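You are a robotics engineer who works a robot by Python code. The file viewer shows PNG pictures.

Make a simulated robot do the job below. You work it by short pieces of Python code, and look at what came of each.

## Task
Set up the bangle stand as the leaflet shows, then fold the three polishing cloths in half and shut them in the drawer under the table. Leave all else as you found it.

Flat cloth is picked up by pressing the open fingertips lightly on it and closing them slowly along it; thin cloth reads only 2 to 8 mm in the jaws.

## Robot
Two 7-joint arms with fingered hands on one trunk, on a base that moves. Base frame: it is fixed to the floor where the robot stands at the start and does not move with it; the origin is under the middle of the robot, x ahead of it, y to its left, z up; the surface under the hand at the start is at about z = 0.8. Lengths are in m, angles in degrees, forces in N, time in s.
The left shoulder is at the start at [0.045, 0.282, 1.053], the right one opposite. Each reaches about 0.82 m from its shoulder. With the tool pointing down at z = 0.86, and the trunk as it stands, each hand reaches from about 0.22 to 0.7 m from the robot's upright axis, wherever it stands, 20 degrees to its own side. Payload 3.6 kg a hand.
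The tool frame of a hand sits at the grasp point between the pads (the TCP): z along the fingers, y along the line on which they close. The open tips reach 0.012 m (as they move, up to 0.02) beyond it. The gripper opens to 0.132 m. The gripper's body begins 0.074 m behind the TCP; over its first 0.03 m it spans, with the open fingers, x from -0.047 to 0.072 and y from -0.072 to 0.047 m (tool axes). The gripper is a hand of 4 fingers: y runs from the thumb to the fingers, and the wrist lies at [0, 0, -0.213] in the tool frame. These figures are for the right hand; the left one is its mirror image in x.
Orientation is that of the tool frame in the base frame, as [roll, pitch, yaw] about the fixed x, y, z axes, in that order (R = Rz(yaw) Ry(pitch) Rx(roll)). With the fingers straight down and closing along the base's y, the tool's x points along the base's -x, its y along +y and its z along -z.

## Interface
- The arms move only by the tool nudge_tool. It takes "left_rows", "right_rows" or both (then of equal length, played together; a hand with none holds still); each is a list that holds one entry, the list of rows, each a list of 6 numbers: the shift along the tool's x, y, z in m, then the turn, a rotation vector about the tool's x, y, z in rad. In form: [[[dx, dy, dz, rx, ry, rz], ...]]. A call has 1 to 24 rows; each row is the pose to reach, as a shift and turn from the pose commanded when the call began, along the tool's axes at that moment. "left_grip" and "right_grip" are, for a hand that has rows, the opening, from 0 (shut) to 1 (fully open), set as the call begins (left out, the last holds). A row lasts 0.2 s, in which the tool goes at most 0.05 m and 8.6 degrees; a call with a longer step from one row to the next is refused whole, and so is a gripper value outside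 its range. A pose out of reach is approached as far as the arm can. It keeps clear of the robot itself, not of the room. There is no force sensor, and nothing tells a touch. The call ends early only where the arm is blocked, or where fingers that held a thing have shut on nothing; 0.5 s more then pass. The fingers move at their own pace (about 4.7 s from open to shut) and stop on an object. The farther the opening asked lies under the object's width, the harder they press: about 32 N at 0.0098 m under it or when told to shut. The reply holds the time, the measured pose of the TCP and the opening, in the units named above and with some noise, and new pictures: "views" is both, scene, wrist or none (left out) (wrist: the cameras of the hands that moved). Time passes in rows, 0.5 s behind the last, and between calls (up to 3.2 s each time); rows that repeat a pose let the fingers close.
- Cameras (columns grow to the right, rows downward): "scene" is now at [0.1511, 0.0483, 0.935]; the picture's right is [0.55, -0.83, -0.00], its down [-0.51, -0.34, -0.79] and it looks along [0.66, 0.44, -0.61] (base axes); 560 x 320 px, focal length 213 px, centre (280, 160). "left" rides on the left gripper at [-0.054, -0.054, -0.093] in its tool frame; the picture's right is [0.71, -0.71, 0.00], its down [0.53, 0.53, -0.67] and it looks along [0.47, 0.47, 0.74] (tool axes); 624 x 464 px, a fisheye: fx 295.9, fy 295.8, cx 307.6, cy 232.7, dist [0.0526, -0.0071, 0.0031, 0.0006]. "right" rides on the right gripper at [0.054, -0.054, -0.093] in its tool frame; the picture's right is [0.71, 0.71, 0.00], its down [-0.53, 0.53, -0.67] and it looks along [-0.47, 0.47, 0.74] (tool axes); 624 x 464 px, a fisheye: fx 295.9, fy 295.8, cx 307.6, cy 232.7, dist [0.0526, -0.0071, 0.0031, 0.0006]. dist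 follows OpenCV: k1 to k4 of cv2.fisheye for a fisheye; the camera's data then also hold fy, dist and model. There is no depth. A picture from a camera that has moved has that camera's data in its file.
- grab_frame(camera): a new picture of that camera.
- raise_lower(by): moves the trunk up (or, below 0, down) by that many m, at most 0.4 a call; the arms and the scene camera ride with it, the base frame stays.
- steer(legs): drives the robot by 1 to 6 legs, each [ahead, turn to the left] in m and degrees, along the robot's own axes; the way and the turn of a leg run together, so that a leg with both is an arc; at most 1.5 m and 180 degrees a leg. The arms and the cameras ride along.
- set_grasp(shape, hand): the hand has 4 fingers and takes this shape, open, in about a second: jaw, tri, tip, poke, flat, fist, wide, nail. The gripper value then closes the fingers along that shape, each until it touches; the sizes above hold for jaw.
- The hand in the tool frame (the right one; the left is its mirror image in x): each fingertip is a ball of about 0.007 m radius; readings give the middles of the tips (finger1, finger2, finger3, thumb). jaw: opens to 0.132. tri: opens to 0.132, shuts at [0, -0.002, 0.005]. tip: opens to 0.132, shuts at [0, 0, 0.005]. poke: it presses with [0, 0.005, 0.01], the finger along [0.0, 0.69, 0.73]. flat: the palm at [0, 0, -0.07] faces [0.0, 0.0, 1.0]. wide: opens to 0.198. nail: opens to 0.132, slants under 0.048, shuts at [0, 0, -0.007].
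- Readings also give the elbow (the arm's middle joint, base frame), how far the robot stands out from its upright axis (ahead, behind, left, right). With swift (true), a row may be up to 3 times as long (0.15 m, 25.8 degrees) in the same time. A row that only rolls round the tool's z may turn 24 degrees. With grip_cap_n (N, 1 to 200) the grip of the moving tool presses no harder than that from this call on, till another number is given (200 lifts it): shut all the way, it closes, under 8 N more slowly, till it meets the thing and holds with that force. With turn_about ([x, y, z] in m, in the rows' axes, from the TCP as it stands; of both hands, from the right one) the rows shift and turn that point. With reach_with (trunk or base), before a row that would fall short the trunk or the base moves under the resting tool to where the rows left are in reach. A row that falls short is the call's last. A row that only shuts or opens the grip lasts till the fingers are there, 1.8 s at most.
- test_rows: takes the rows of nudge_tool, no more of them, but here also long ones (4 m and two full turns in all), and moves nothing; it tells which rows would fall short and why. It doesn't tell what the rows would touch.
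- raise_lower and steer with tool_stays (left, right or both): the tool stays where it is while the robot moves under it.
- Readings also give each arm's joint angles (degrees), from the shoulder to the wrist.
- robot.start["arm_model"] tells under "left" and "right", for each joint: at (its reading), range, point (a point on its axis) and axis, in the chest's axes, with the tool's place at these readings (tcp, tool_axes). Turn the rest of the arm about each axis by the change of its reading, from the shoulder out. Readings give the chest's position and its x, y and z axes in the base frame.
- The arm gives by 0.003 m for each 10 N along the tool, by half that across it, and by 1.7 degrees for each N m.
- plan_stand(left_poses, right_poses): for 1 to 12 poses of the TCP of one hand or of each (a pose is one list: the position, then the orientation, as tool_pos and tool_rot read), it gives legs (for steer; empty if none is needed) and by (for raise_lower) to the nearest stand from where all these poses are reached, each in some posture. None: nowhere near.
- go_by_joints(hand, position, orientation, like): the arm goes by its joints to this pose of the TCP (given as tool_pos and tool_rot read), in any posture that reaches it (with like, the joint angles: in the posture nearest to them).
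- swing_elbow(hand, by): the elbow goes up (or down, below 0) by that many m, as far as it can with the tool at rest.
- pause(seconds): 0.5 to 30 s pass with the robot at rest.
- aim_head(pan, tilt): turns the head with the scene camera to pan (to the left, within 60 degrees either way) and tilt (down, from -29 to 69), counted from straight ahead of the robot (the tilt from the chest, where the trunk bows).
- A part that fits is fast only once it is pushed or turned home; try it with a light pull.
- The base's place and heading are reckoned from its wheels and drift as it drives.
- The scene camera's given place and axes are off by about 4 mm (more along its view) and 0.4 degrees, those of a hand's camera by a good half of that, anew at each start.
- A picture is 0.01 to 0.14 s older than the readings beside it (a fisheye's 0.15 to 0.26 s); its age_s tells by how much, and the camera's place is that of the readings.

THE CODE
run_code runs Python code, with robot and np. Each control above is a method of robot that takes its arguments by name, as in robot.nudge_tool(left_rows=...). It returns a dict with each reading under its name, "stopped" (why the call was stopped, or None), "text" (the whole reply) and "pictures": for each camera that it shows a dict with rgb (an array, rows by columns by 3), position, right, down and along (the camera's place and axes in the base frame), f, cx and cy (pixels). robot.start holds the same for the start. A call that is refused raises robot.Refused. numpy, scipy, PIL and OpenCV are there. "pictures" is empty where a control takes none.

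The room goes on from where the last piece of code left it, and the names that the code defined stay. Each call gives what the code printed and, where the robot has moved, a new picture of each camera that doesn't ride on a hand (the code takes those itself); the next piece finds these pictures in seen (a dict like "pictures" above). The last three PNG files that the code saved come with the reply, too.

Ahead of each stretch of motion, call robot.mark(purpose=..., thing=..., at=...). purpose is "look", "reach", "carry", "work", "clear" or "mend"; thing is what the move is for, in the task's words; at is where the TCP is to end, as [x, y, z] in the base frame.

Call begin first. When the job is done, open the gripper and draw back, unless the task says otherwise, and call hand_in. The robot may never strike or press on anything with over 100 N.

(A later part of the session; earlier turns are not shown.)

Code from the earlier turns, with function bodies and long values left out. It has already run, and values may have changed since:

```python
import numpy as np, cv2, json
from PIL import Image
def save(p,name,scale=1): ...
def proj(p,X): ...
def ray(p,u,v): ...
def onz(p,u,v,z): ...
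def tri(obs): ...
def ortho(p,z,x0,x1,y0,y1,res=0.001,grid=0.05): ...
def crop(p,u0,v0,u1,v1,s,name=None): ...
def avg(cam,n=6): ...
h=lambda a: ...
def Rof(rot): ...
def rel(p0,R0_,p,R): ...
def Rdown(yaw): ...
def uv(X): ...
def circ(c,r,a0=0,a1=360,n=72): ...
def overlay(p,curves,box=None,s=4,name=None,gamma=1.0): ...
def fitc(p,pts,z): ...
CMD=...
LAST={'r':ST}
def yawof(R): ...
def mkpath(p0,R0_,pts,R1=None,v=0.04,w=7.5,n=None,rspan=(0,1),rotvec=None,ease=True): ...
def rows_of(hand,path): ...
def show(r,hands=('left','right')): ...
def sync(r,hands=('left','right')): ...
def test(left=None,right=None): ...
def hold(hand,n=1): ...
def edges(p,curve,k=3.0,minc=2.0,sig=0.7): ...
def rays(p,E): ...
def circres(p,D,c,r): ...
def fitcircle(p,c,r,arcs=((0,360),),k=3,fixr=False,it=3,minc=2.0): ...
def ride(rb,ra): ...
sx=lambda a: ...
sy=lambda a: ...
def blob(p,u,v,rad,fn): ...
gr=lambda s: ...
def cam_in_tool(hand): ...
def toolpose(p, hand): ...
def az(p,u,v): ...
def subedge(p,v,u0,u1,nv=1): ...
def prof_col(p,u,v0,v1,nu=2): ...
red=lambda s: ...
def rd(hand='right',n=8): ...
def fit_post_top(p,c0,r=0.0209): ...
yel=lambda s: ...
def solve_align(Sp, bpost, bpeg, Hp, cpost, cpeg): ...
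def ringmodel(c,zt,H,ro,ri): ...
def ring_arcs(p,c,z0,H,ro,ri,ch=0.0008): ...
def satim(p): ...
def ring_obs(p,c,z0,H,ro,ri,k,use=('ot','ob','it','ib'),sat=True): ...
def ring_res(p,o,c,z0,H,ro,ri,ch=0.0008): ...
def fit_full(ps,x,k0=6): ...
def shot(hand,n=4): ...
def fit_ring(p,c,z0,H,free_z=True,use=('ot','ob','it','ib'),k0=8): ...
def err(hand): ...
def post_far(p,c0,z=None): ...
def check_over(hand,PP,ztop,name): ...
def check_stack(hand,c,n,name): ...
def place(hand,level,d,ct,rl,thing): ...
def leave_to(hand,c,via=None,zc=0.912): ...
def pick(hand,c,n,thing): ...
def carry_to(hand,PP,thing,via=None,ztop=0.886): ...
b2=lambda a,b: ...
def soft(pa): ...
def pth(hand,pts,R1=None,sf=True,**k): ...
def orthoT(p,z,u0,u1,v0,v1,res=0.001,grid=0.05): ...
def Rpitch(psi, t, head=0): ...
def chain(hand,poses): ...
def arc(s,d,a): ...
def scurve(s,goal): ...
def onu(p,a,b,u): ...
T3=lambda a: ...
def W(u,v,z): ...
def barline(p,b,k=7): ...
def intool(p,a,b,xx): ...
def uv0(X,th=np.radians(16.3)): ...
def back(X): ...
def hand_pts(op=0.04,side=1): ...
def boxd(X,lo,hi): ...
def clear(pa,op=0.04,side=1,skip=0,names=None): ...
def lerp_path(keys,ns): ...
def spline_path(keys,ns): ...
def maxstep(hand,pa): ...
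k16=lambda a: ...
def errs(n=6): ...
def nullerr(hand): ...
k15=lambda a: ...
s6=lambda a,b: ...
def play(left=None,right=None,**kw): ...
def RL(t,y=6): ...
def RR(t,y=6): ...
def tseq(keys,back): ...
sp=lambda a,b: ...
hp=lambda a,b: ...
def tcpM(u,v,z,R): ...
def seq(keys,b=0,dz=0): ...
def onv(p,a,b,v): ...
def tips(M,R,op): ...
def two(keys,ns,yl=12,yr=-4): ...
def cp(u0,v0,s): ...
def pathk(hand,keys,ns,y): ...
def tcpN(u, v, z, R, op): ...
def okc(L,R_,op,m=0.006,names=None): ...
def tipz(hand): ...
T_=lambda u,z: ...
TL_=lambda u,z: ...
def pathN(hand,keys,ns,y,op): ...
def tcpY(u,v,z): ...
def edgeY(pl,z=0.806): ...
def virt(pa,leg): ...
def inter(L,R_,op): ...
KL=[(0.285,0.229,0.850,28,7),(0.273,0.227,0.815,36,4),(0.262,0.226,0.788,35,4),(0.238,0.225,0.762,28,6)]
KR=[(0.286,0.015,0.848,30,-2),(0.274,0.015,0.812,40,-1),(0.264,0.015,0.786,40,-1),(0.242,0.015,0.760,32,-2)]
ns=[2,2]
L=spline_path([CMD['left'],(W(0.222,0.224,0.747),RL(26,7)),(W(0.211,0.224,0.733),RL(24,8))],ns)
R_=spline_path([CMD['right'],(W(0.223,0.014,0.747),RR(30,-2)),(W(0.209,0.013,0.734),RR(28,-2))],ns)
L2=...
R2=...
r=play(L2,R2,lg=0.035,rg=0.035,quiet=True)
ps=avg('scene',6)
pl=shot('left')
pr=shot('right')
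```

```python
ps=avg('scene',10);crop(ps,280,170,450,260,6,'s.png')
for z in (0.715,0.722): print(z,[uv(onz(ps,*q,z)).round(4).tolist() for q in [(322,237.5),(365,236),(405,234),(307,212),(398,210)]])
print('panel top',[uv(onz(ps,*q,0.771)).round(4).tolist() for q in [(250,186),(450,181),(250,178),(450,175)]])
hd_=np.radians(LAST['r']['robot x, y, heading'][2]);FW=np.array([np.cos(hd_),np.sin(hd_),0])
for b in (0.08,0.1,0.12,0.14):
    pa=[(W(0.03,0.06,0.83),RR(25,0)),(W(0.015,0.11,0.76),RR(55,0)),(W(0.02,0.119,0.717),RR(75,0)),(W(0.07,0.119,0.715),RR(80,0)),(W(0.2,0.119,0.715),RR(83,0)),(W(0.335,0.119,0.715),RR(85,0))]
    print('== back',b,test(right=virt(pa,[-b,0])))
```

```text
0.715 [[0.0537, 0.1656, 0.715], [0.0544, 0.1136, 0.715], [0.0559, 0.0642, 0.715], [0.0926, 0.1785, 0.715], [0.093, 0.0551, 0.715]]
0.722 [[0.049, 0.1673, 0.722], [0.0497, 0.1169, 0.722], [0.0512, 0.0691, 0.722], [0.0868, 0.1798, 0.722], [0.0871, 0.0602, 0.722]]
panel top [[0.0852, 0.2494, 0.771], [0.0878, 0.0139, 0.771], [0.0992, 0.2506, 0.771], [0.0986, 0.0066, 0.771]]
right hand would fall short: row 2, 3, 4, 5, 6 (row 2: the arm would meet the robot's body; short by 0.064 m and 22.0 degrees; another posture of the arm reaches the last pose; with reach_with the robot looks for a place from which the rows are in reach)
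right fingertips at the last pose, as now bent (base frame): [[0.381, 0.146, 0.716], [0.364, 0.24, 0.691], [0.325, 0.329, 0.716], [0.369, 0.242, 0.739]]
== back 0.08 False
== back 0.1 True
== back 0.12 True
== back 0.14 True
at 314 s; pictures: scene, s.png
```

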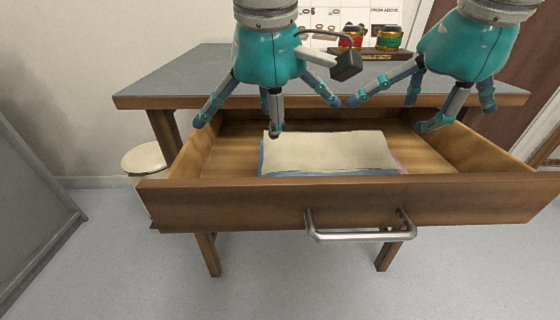

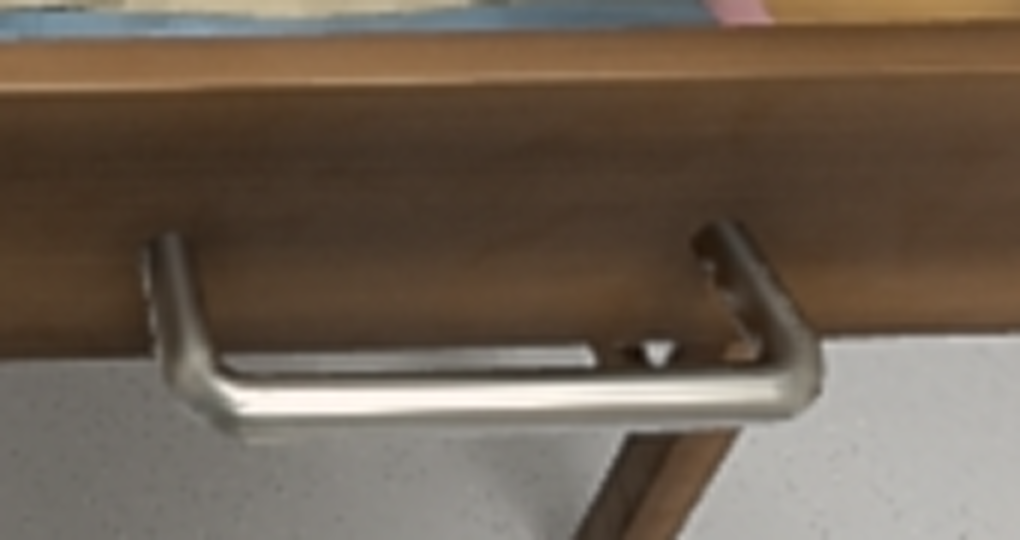

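```python
robot.mark(purpose='reach',thing='drawer',at=[float(a) for a in W(0.015,0.119,0.72)])
L=pth('left',[W(0.185,0.27,0.86),W(0.18,0.40,0.91)],RL(20,12),n=7,sf=False)
R_=pth('right',[W(0.18,0.035,0.845),W(0.165,0.07,0.85)],RR(28,0),n=7,sf=False)
print(maxstep('left',L),inter(L,R_,0.06))
if okc(L,R_,0.07) and test(L,R_):
    r=play(L,R_,lg=0.07,rg=0,quiet=True,grip_cap_n=30);print(r['stopped'])
    rb=LAST['r'];ra=robot.steer(legs=[[-0.12,0]]);print(ra['stopped'],ra['robot x, y, heading'],uv(ra['robot x, y, heading'][:2]).round(3));ride(rb,ra);LAST['r']=ra
    print(uv(CMD['left'][0]).round(3),uv(CMD['right'][0]).round(3))
    ps2=avg('scene',8);save(ps2,'s.png',2)
    nullerr('right')
    R_=pth('right',[W(0.022,0.09,0.81),W(0.008,0.112,0.75),W(0.010,0.119,0.721)],RR(78,0),n=11)
    print(maxstep('right',R_),clear(R_,0,1),test(right=R_))
```

```text
(np.float64(0.0483), np.float64(0.7)) (np.float64(0.0166), 0)
clear {'bar': 0.116, 'front': 0.049, 'table': 0.06, 'sideL': 0.048, 'sideR': 0.245} {'bar': 0.11, 'front': 0.042, 'table': 0.058, 'sideL': 0.195, 'sideR': 0.047} BAD []
None
None [-0.4269, 0.0857, 21.3] [-0.384  0.205]
[0.06 0.39 0.91] [0.045 0.061 0.85 ]
(np.float64(0.0204), np.float64(6.8)) {'bar': (np.float64(0.02), 10), 'front': (np.float64(0.056), 4), 'table': (np.float64(0.237), 0), 'sideL': (np.float64(0.156), 10), 'sideR': (np.float64(0.122), 0)} True
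at 318 s; pictures: scene, s.png
```

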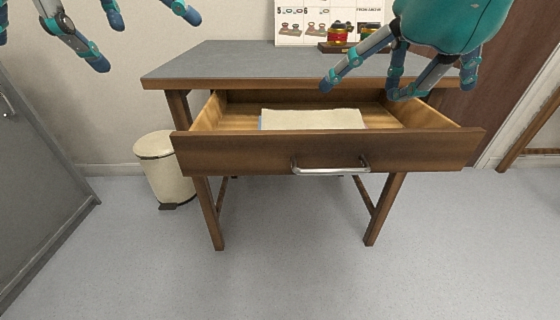

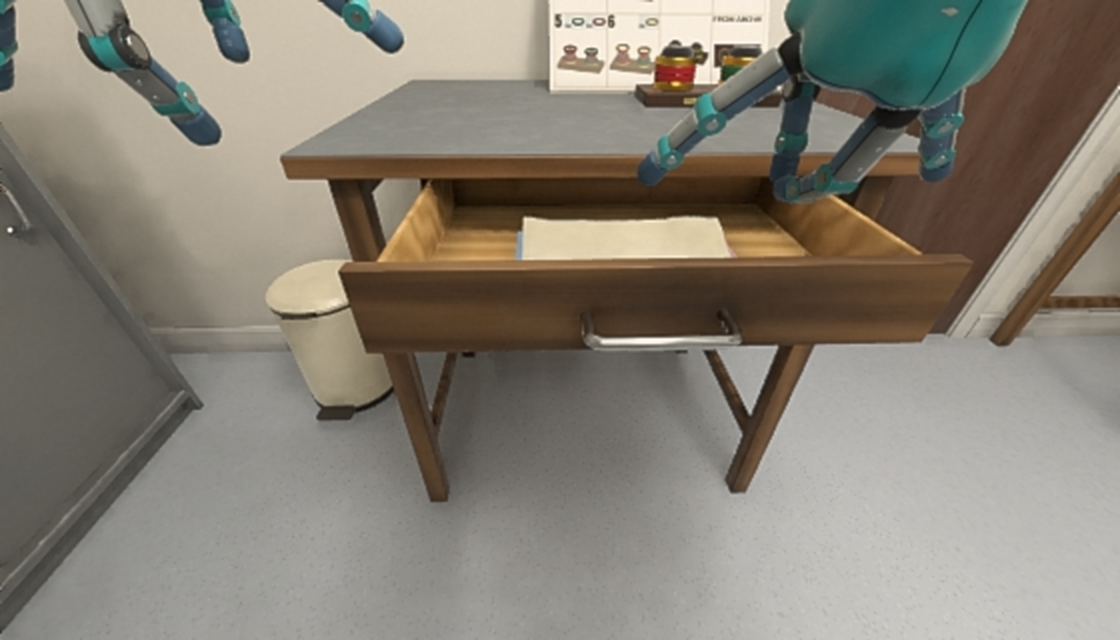

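```python
pr0=shot('right',6)
r=play(right=R_,quiet=True);print(r['stopped'],err('right'),r['right_fingertips'])
pr=shot('right',6);save(pr0,'l.png',1.5);save(pr,'r.png',1.5)
ps3=avg('scene',6);crop(ps3,260,120,420,220,6,'s.png');
```

```text
None [ 0.0003 -0.001  -0.0002] [[0.0869, 0.0, -0.002], [-0.0001, 0.005, 0.004], [-0.0863, 0.0002, -0.0021], [0.0004, -0.0044, 0.0049]]
at 320 s; pictures: scene, l.png, r.png, s.png
```

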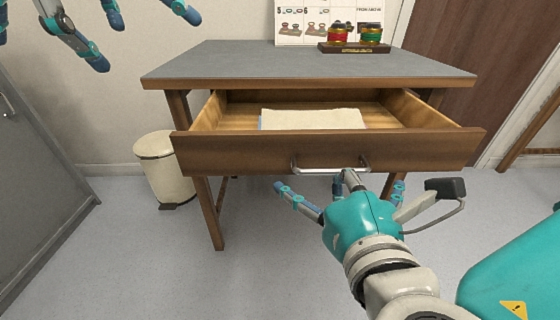

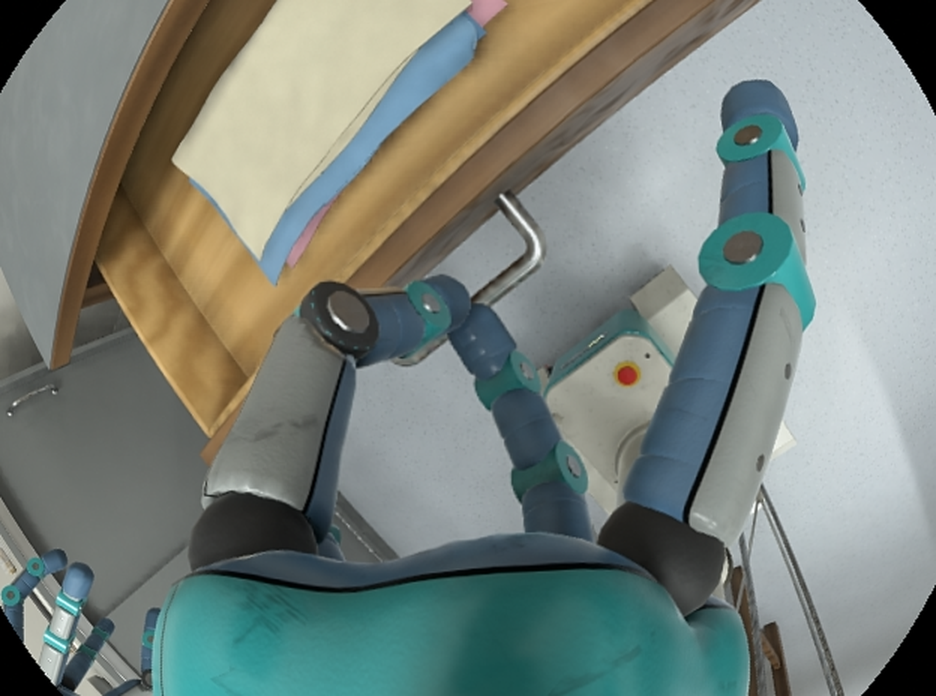

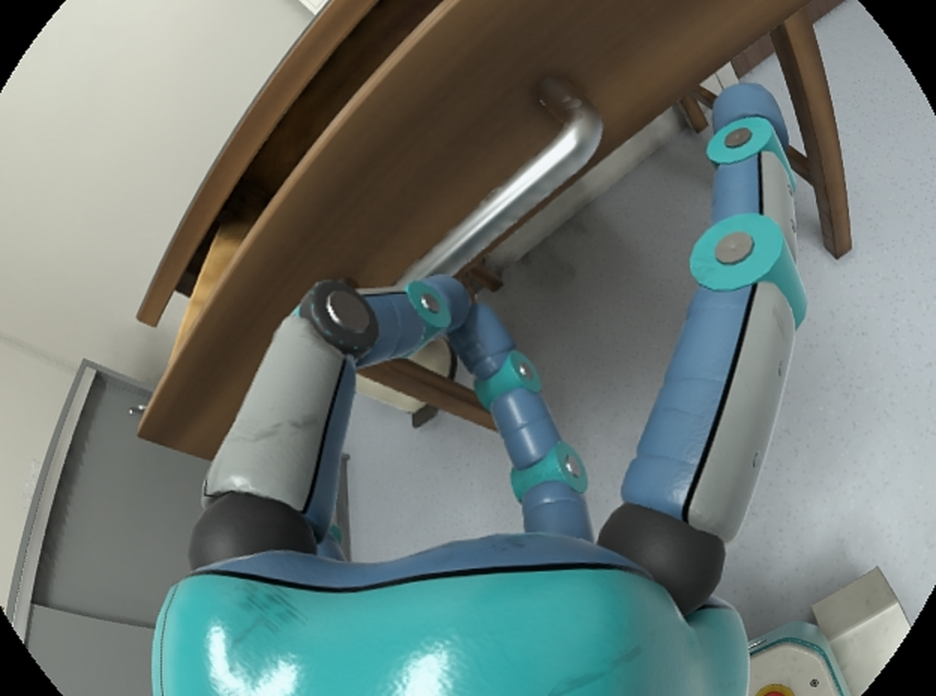

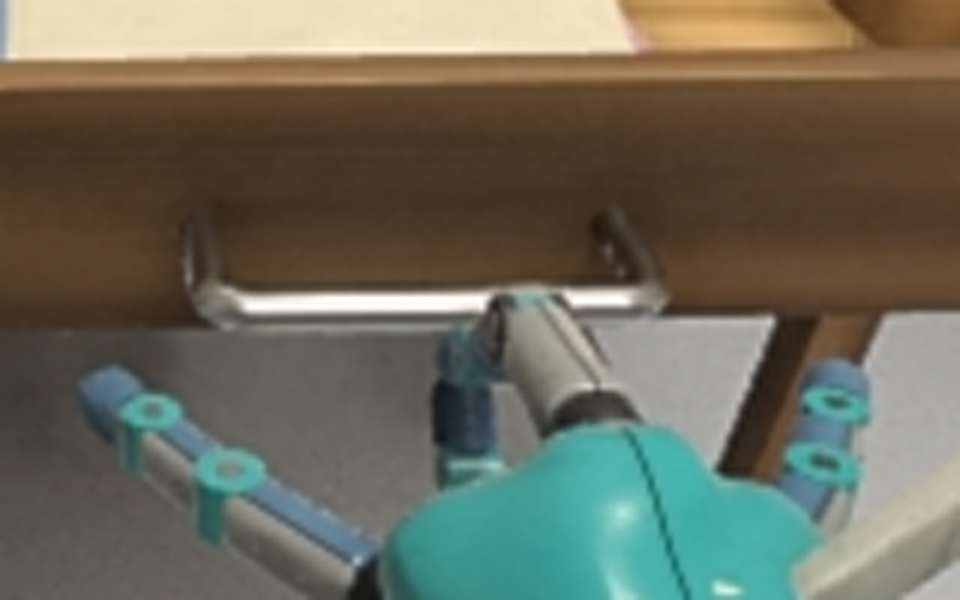

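```python
def line_uz(obs):
    A=[];b=[]
    for p,a,c in obs:
        d=uv(ray(p,a,c));o=uv(p['position']);n=np.array([-d[2],d[0]]);n/=np.linalg.norm(n);A.append(n);b.append(n@o[[0,2]])
    return np.linalg.lstsq(np.array(A),np.array(b),rcond=None)[0]
bu,bz=line_uz([(pr0,*hp(497,288)),(pr0,*hp(518,271)),(pr,*hp(490,220)),(pr,*hp(540,173)),(pr,*hp(445,260))]);print(bu,bz)
print(line_uz([(ps3,*cp(260,120,6)(400,307)),(pr,*hp(490,220))]))
bar=np.array([W(bu,v,bz) for v in np.arange(0.06,0.18,0.005)])
a=overlay(pr,[bar],(240,30,440,230),4);b=overlay(pr0,[bar],(240,80,440,280),4);Image.fromarray(np.hstack([a,b])).save('o.png')
print(tipz('right'),'corner',uv(onu(pr,*hp(590,128),bu)).round(4))
print('table lower edge',[uv(onz(pr,*hp(*q),0.768)).round(4).tolist() for q in [(157,325),(250,165),(375,5)]])
```

```text
0.045382775050726666 0.7175530005013802
[0.1046 0.6787]
[[0.0077, 0.0318, 0.7216], [0.0129, 0.1187, 0.7153], [0.0084, 0.2049, 0.7211], [0.0158, 0.1182, 0.7243]] corner [0.0454 0.0593 0.7195]
table lower edge [[0.3465, 0.585, 0.768], [0.2981, 0.2721, 0.768], [0.2885, 0.0995, 0.768]]
at 320 s; pictures: o.png
```

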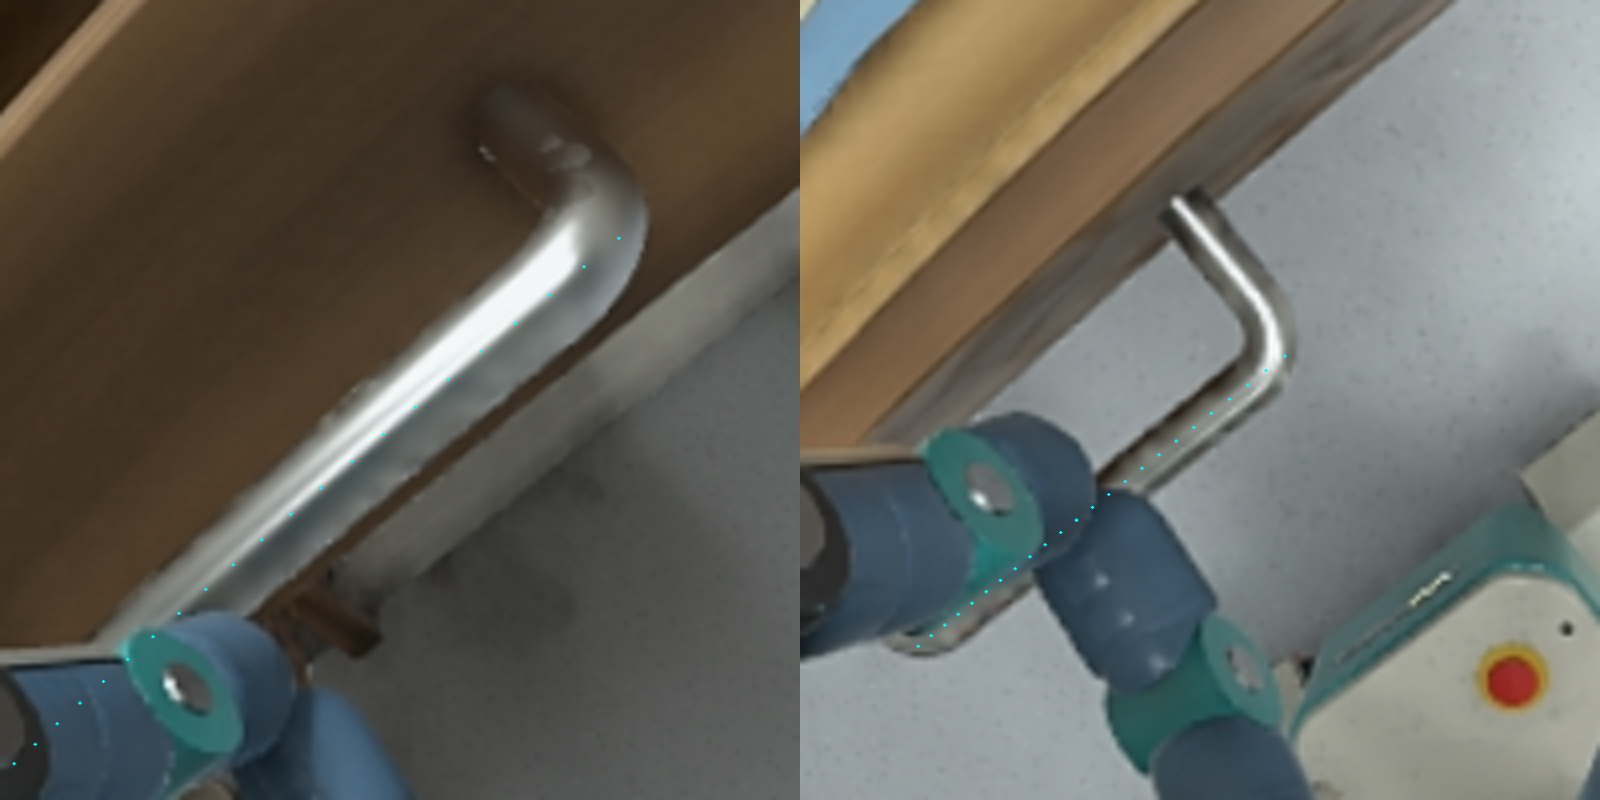

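```python
RRc=RR(84,0);zt=RRc[:,2]
def tcpB(u): return W(u,0.119,bz)-0.0166*zt
nullerr('right')
pa=pth('right',[tcpB(0.042)],RRc,n=3,sf=False)
us=[0.046,0.054,0.068,0.088,0.11,0.132,0.154,0.176,0.198,0.22,0.24,0.257,0.269,0.275]
pa+=[(tcpB(u),RRc) for u in us]
print(maxstep('right',pa))
if test(right=pa+[(tcpB(0.315),RRc)]):
    robot.mark(purpose='work',thing='drawer',at=[float(a) for a in tcpB(0.2955)])
    r=play(right=pa,quiet=True);print(r['stopped'],uv(shot('right',6)['tcp']-CMD['right'][0]).round(4),r['right_fingertips'],r['right_grip_width'])
    pr=shot('right',6);save(pr,'r.png',1.5);ps3=avg('scene',6);crop(ps3,130,30,490,190,3,'s.png')
```

```text
(np.float64(0.022), np.float64(3.1))
None [-0.0064  0.0031 -0.0019] [[0.0895, 0.0, -0.0048], [0.0003, 0.0053, 0.0052], [-0.0896, -0.0003, -0.0045], [0.0004, -0.0044, 0.0049]] 0.0
at 324 s; pictures: scene, r.png, s.png
```

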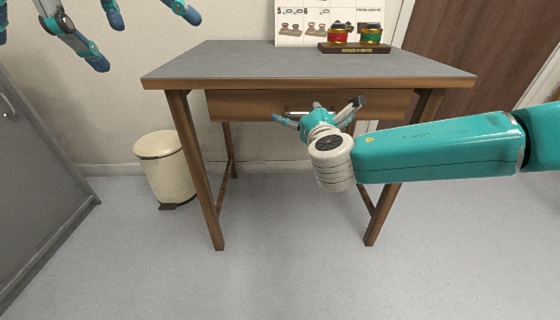

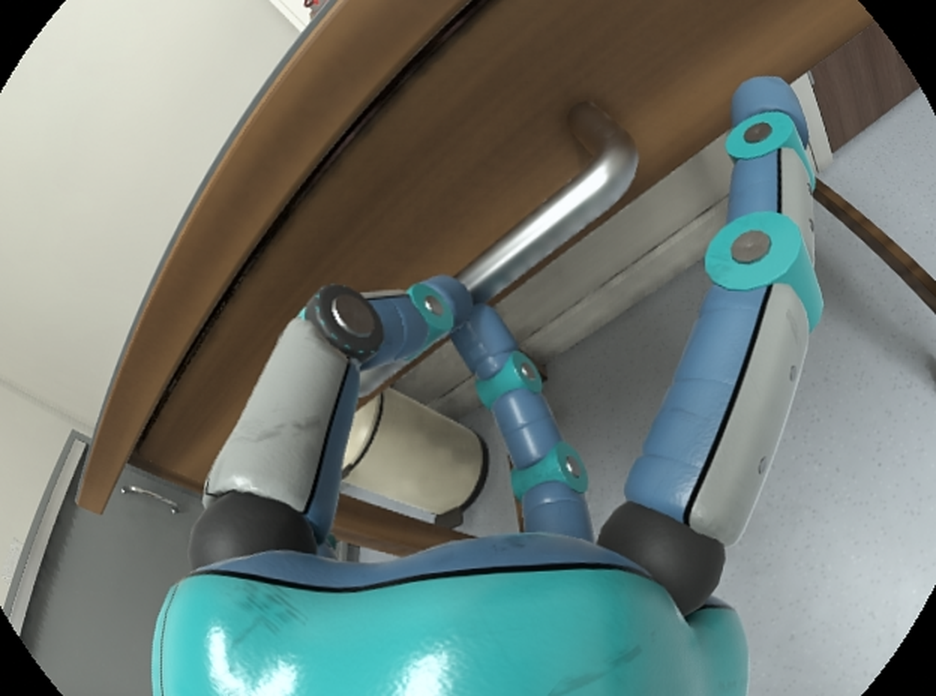

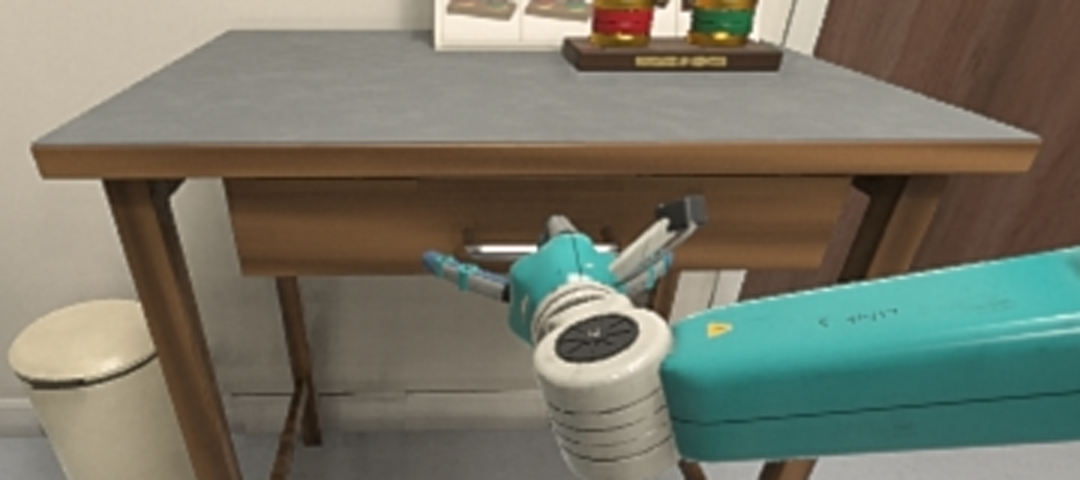

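```python
pa=[(tcpB(u),RRc) for u in (0.283,0.292,0.299,0.304,0.306)]
r=play(right=pa,quiet=True);p=shot('right',6);print(r['stopped'],uv(p['tcp']-CMD['right'][0]).round(4),'bar at',uv(p['tcp']+0.0166*zt).round(4),r['right_fingertips'])
save(p,'r.png',1.5);ps3=avg('scene',6);crop(ps3,130,30,490,190,3,'s.png');
```

```text
None [-0.0064  0.0036 -0.0019] bar at [0.2996 0.1226 0.7156] [[0.0895, 0.0, -0.0048], [0.0003, 0.0053, 0.0052], [-0.0896, -0.0003, -0.0045], [0.0004, -0.0044, 0.0049]]
at 326 s; pictures: scene, r.png, s.png
```

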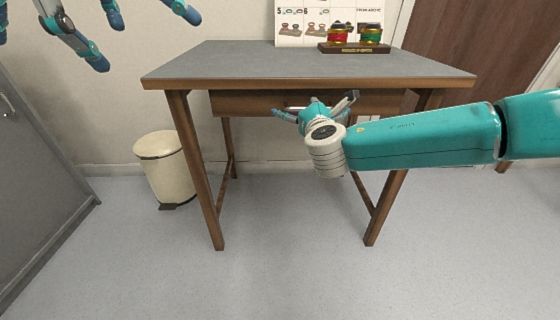

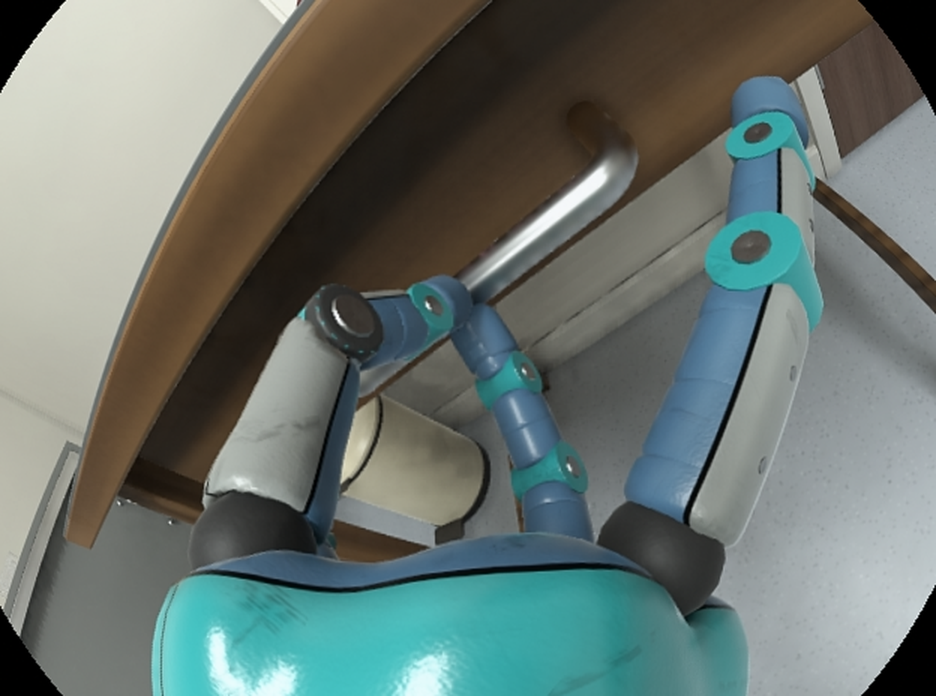

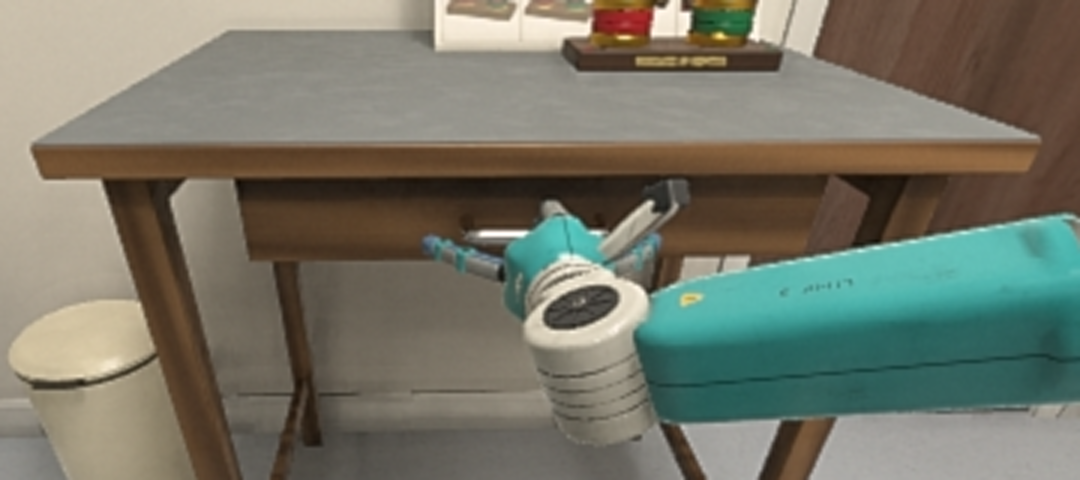

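```python
pa=[(tcpB(u),RRc) for u in (0.310,0.313)]
r=play(right=pa,quiet=True);p=shot('right',6);print(r['stopped'],uv(p['tcp']-CMD['right'][0]).round(4),'bar at',uv(p['tcp']+0.0166*zt).round(4),r['right_fingertips'])
```

```text
None [-0.0118  0.0035 -0.0019] bar at [0.3012 0.1225 0.7156] [[0.0895, 0.0, -0.0048], [0.0, 0.0068, 0.005], [-0.0896, -0.0003, -0.0045], [0.0004, -0.0044, 0.0049]]
at 326 s; pictures: scene
```

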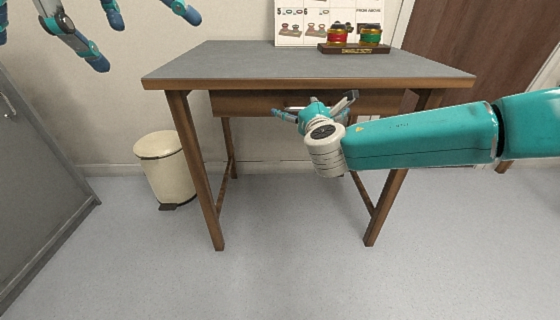

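```python
robot.mark(purpose='clear',thing='drawer',at=[float(a) for a in W(0.13,-0.06,0.80)])
pa=pth('right',[tcpB(0.255),W(0.17,0.06,0.74),W(0.13,-0.06,0.80)],RR(50,0),n=11,rspan=(0.2,1))
print(maxstep('right',pa))
if test(right=pa):
    r=play(right=pa,rg=0.07,quiet=True);print(r['stopped'],r['right_grip_width'],r['left_grip_width'])
    ps=avg('scene',12);save(ps,'s.png',2);crop(ps,260,0,420,70,7,'a.png');pr=shot('right',6);save(pr,'r.png',1.5)
```

```text
(np.float64(0.0398), np.float64(5.7))
None 0.0698 0.0694
at 329 s; pictures: scene, s.png, a.png, r.png
```

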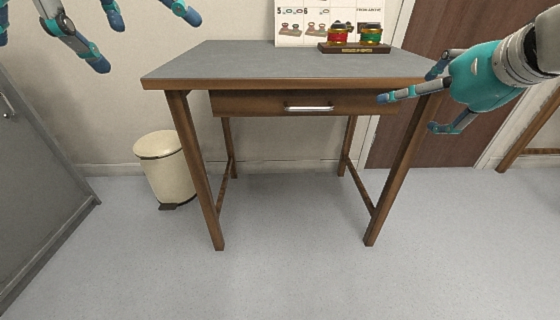

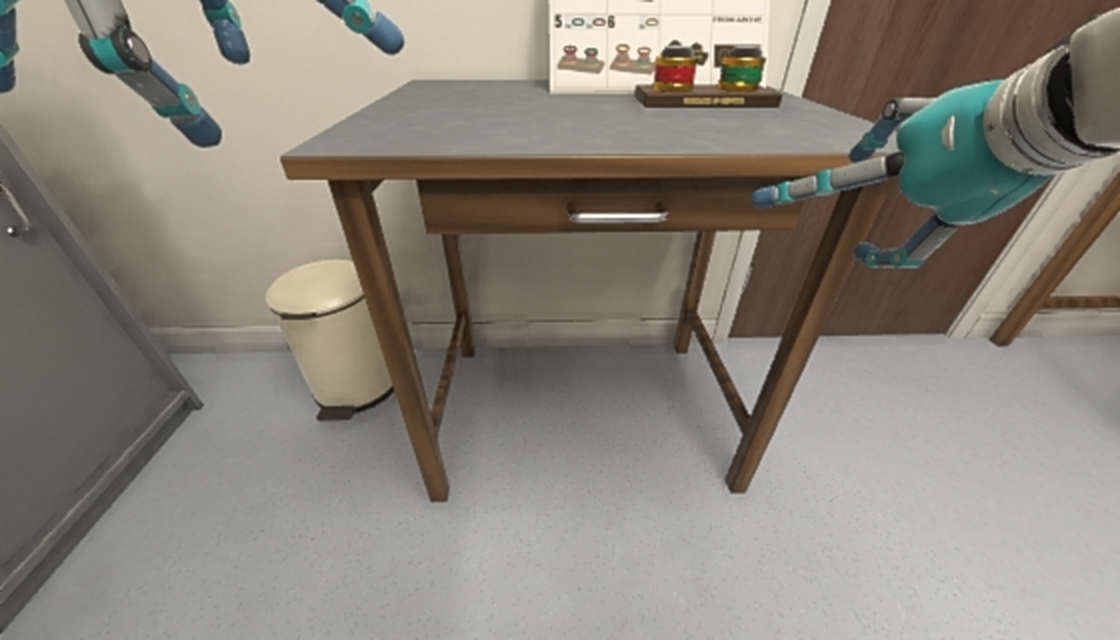

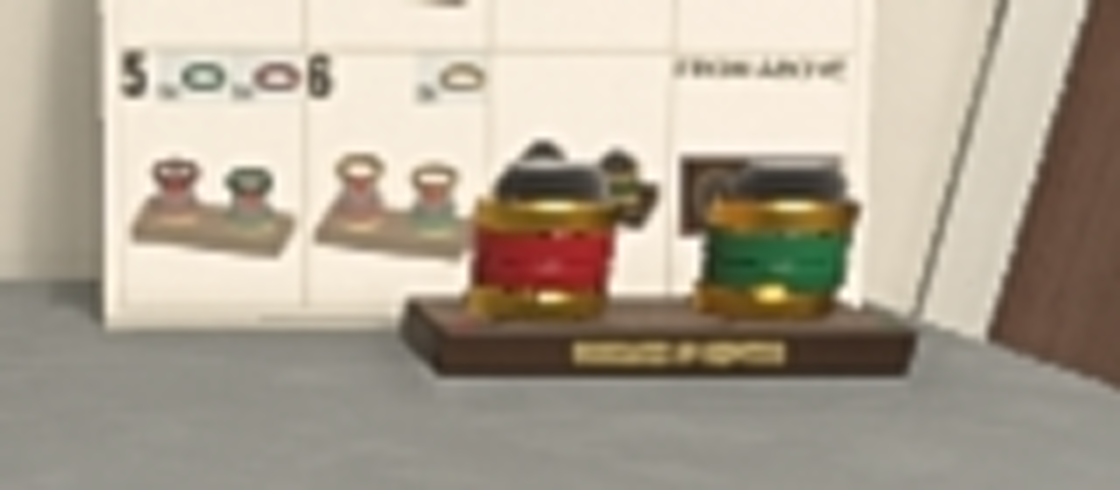

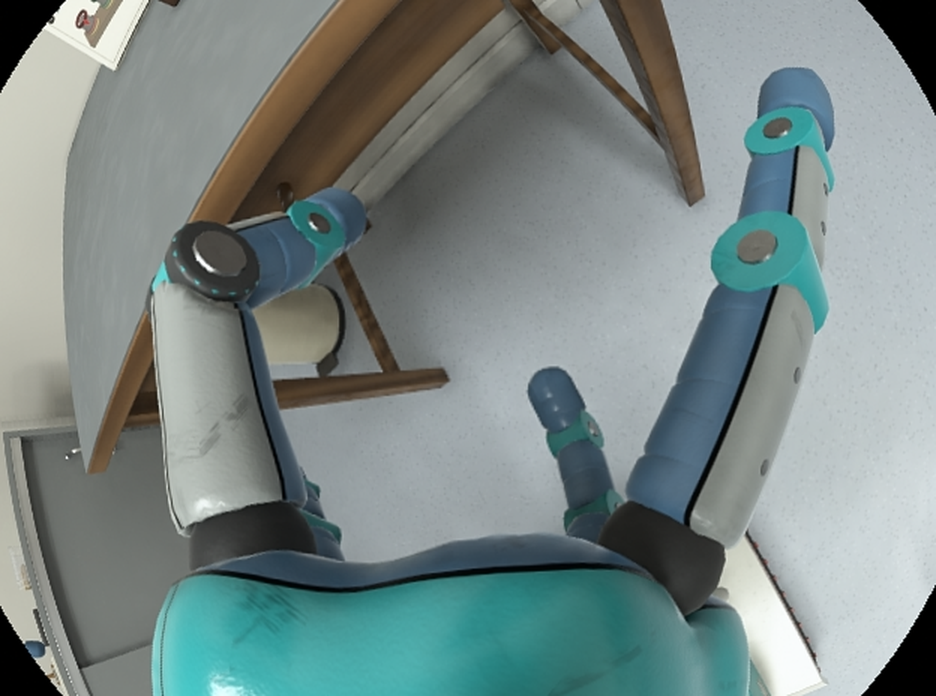

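```python
q=cp(0,0,2)
print('bar',uv(onz(ps,*q(620,217),0.722)).round(4),'table edge',uv(onz(ps,*q(620,155),0.806)).round(4))
print('bar ends',[uv(onu(ps,*q(*a),0.299)).round(4).tolist() for a in [(574,217),(664,216)]])
```

```text
bar [0.3124 0.1189 0.722 ] table edge [0.2915 0.1288 0.806 ]
bar ends [[0.299, 0.1801, 0.7282], [0.299, 0.0648, 0.7283]]
at 329 s; pictures: none, as the robot has not moved
```

Request:
hand_in()

```text
Handed in.
```

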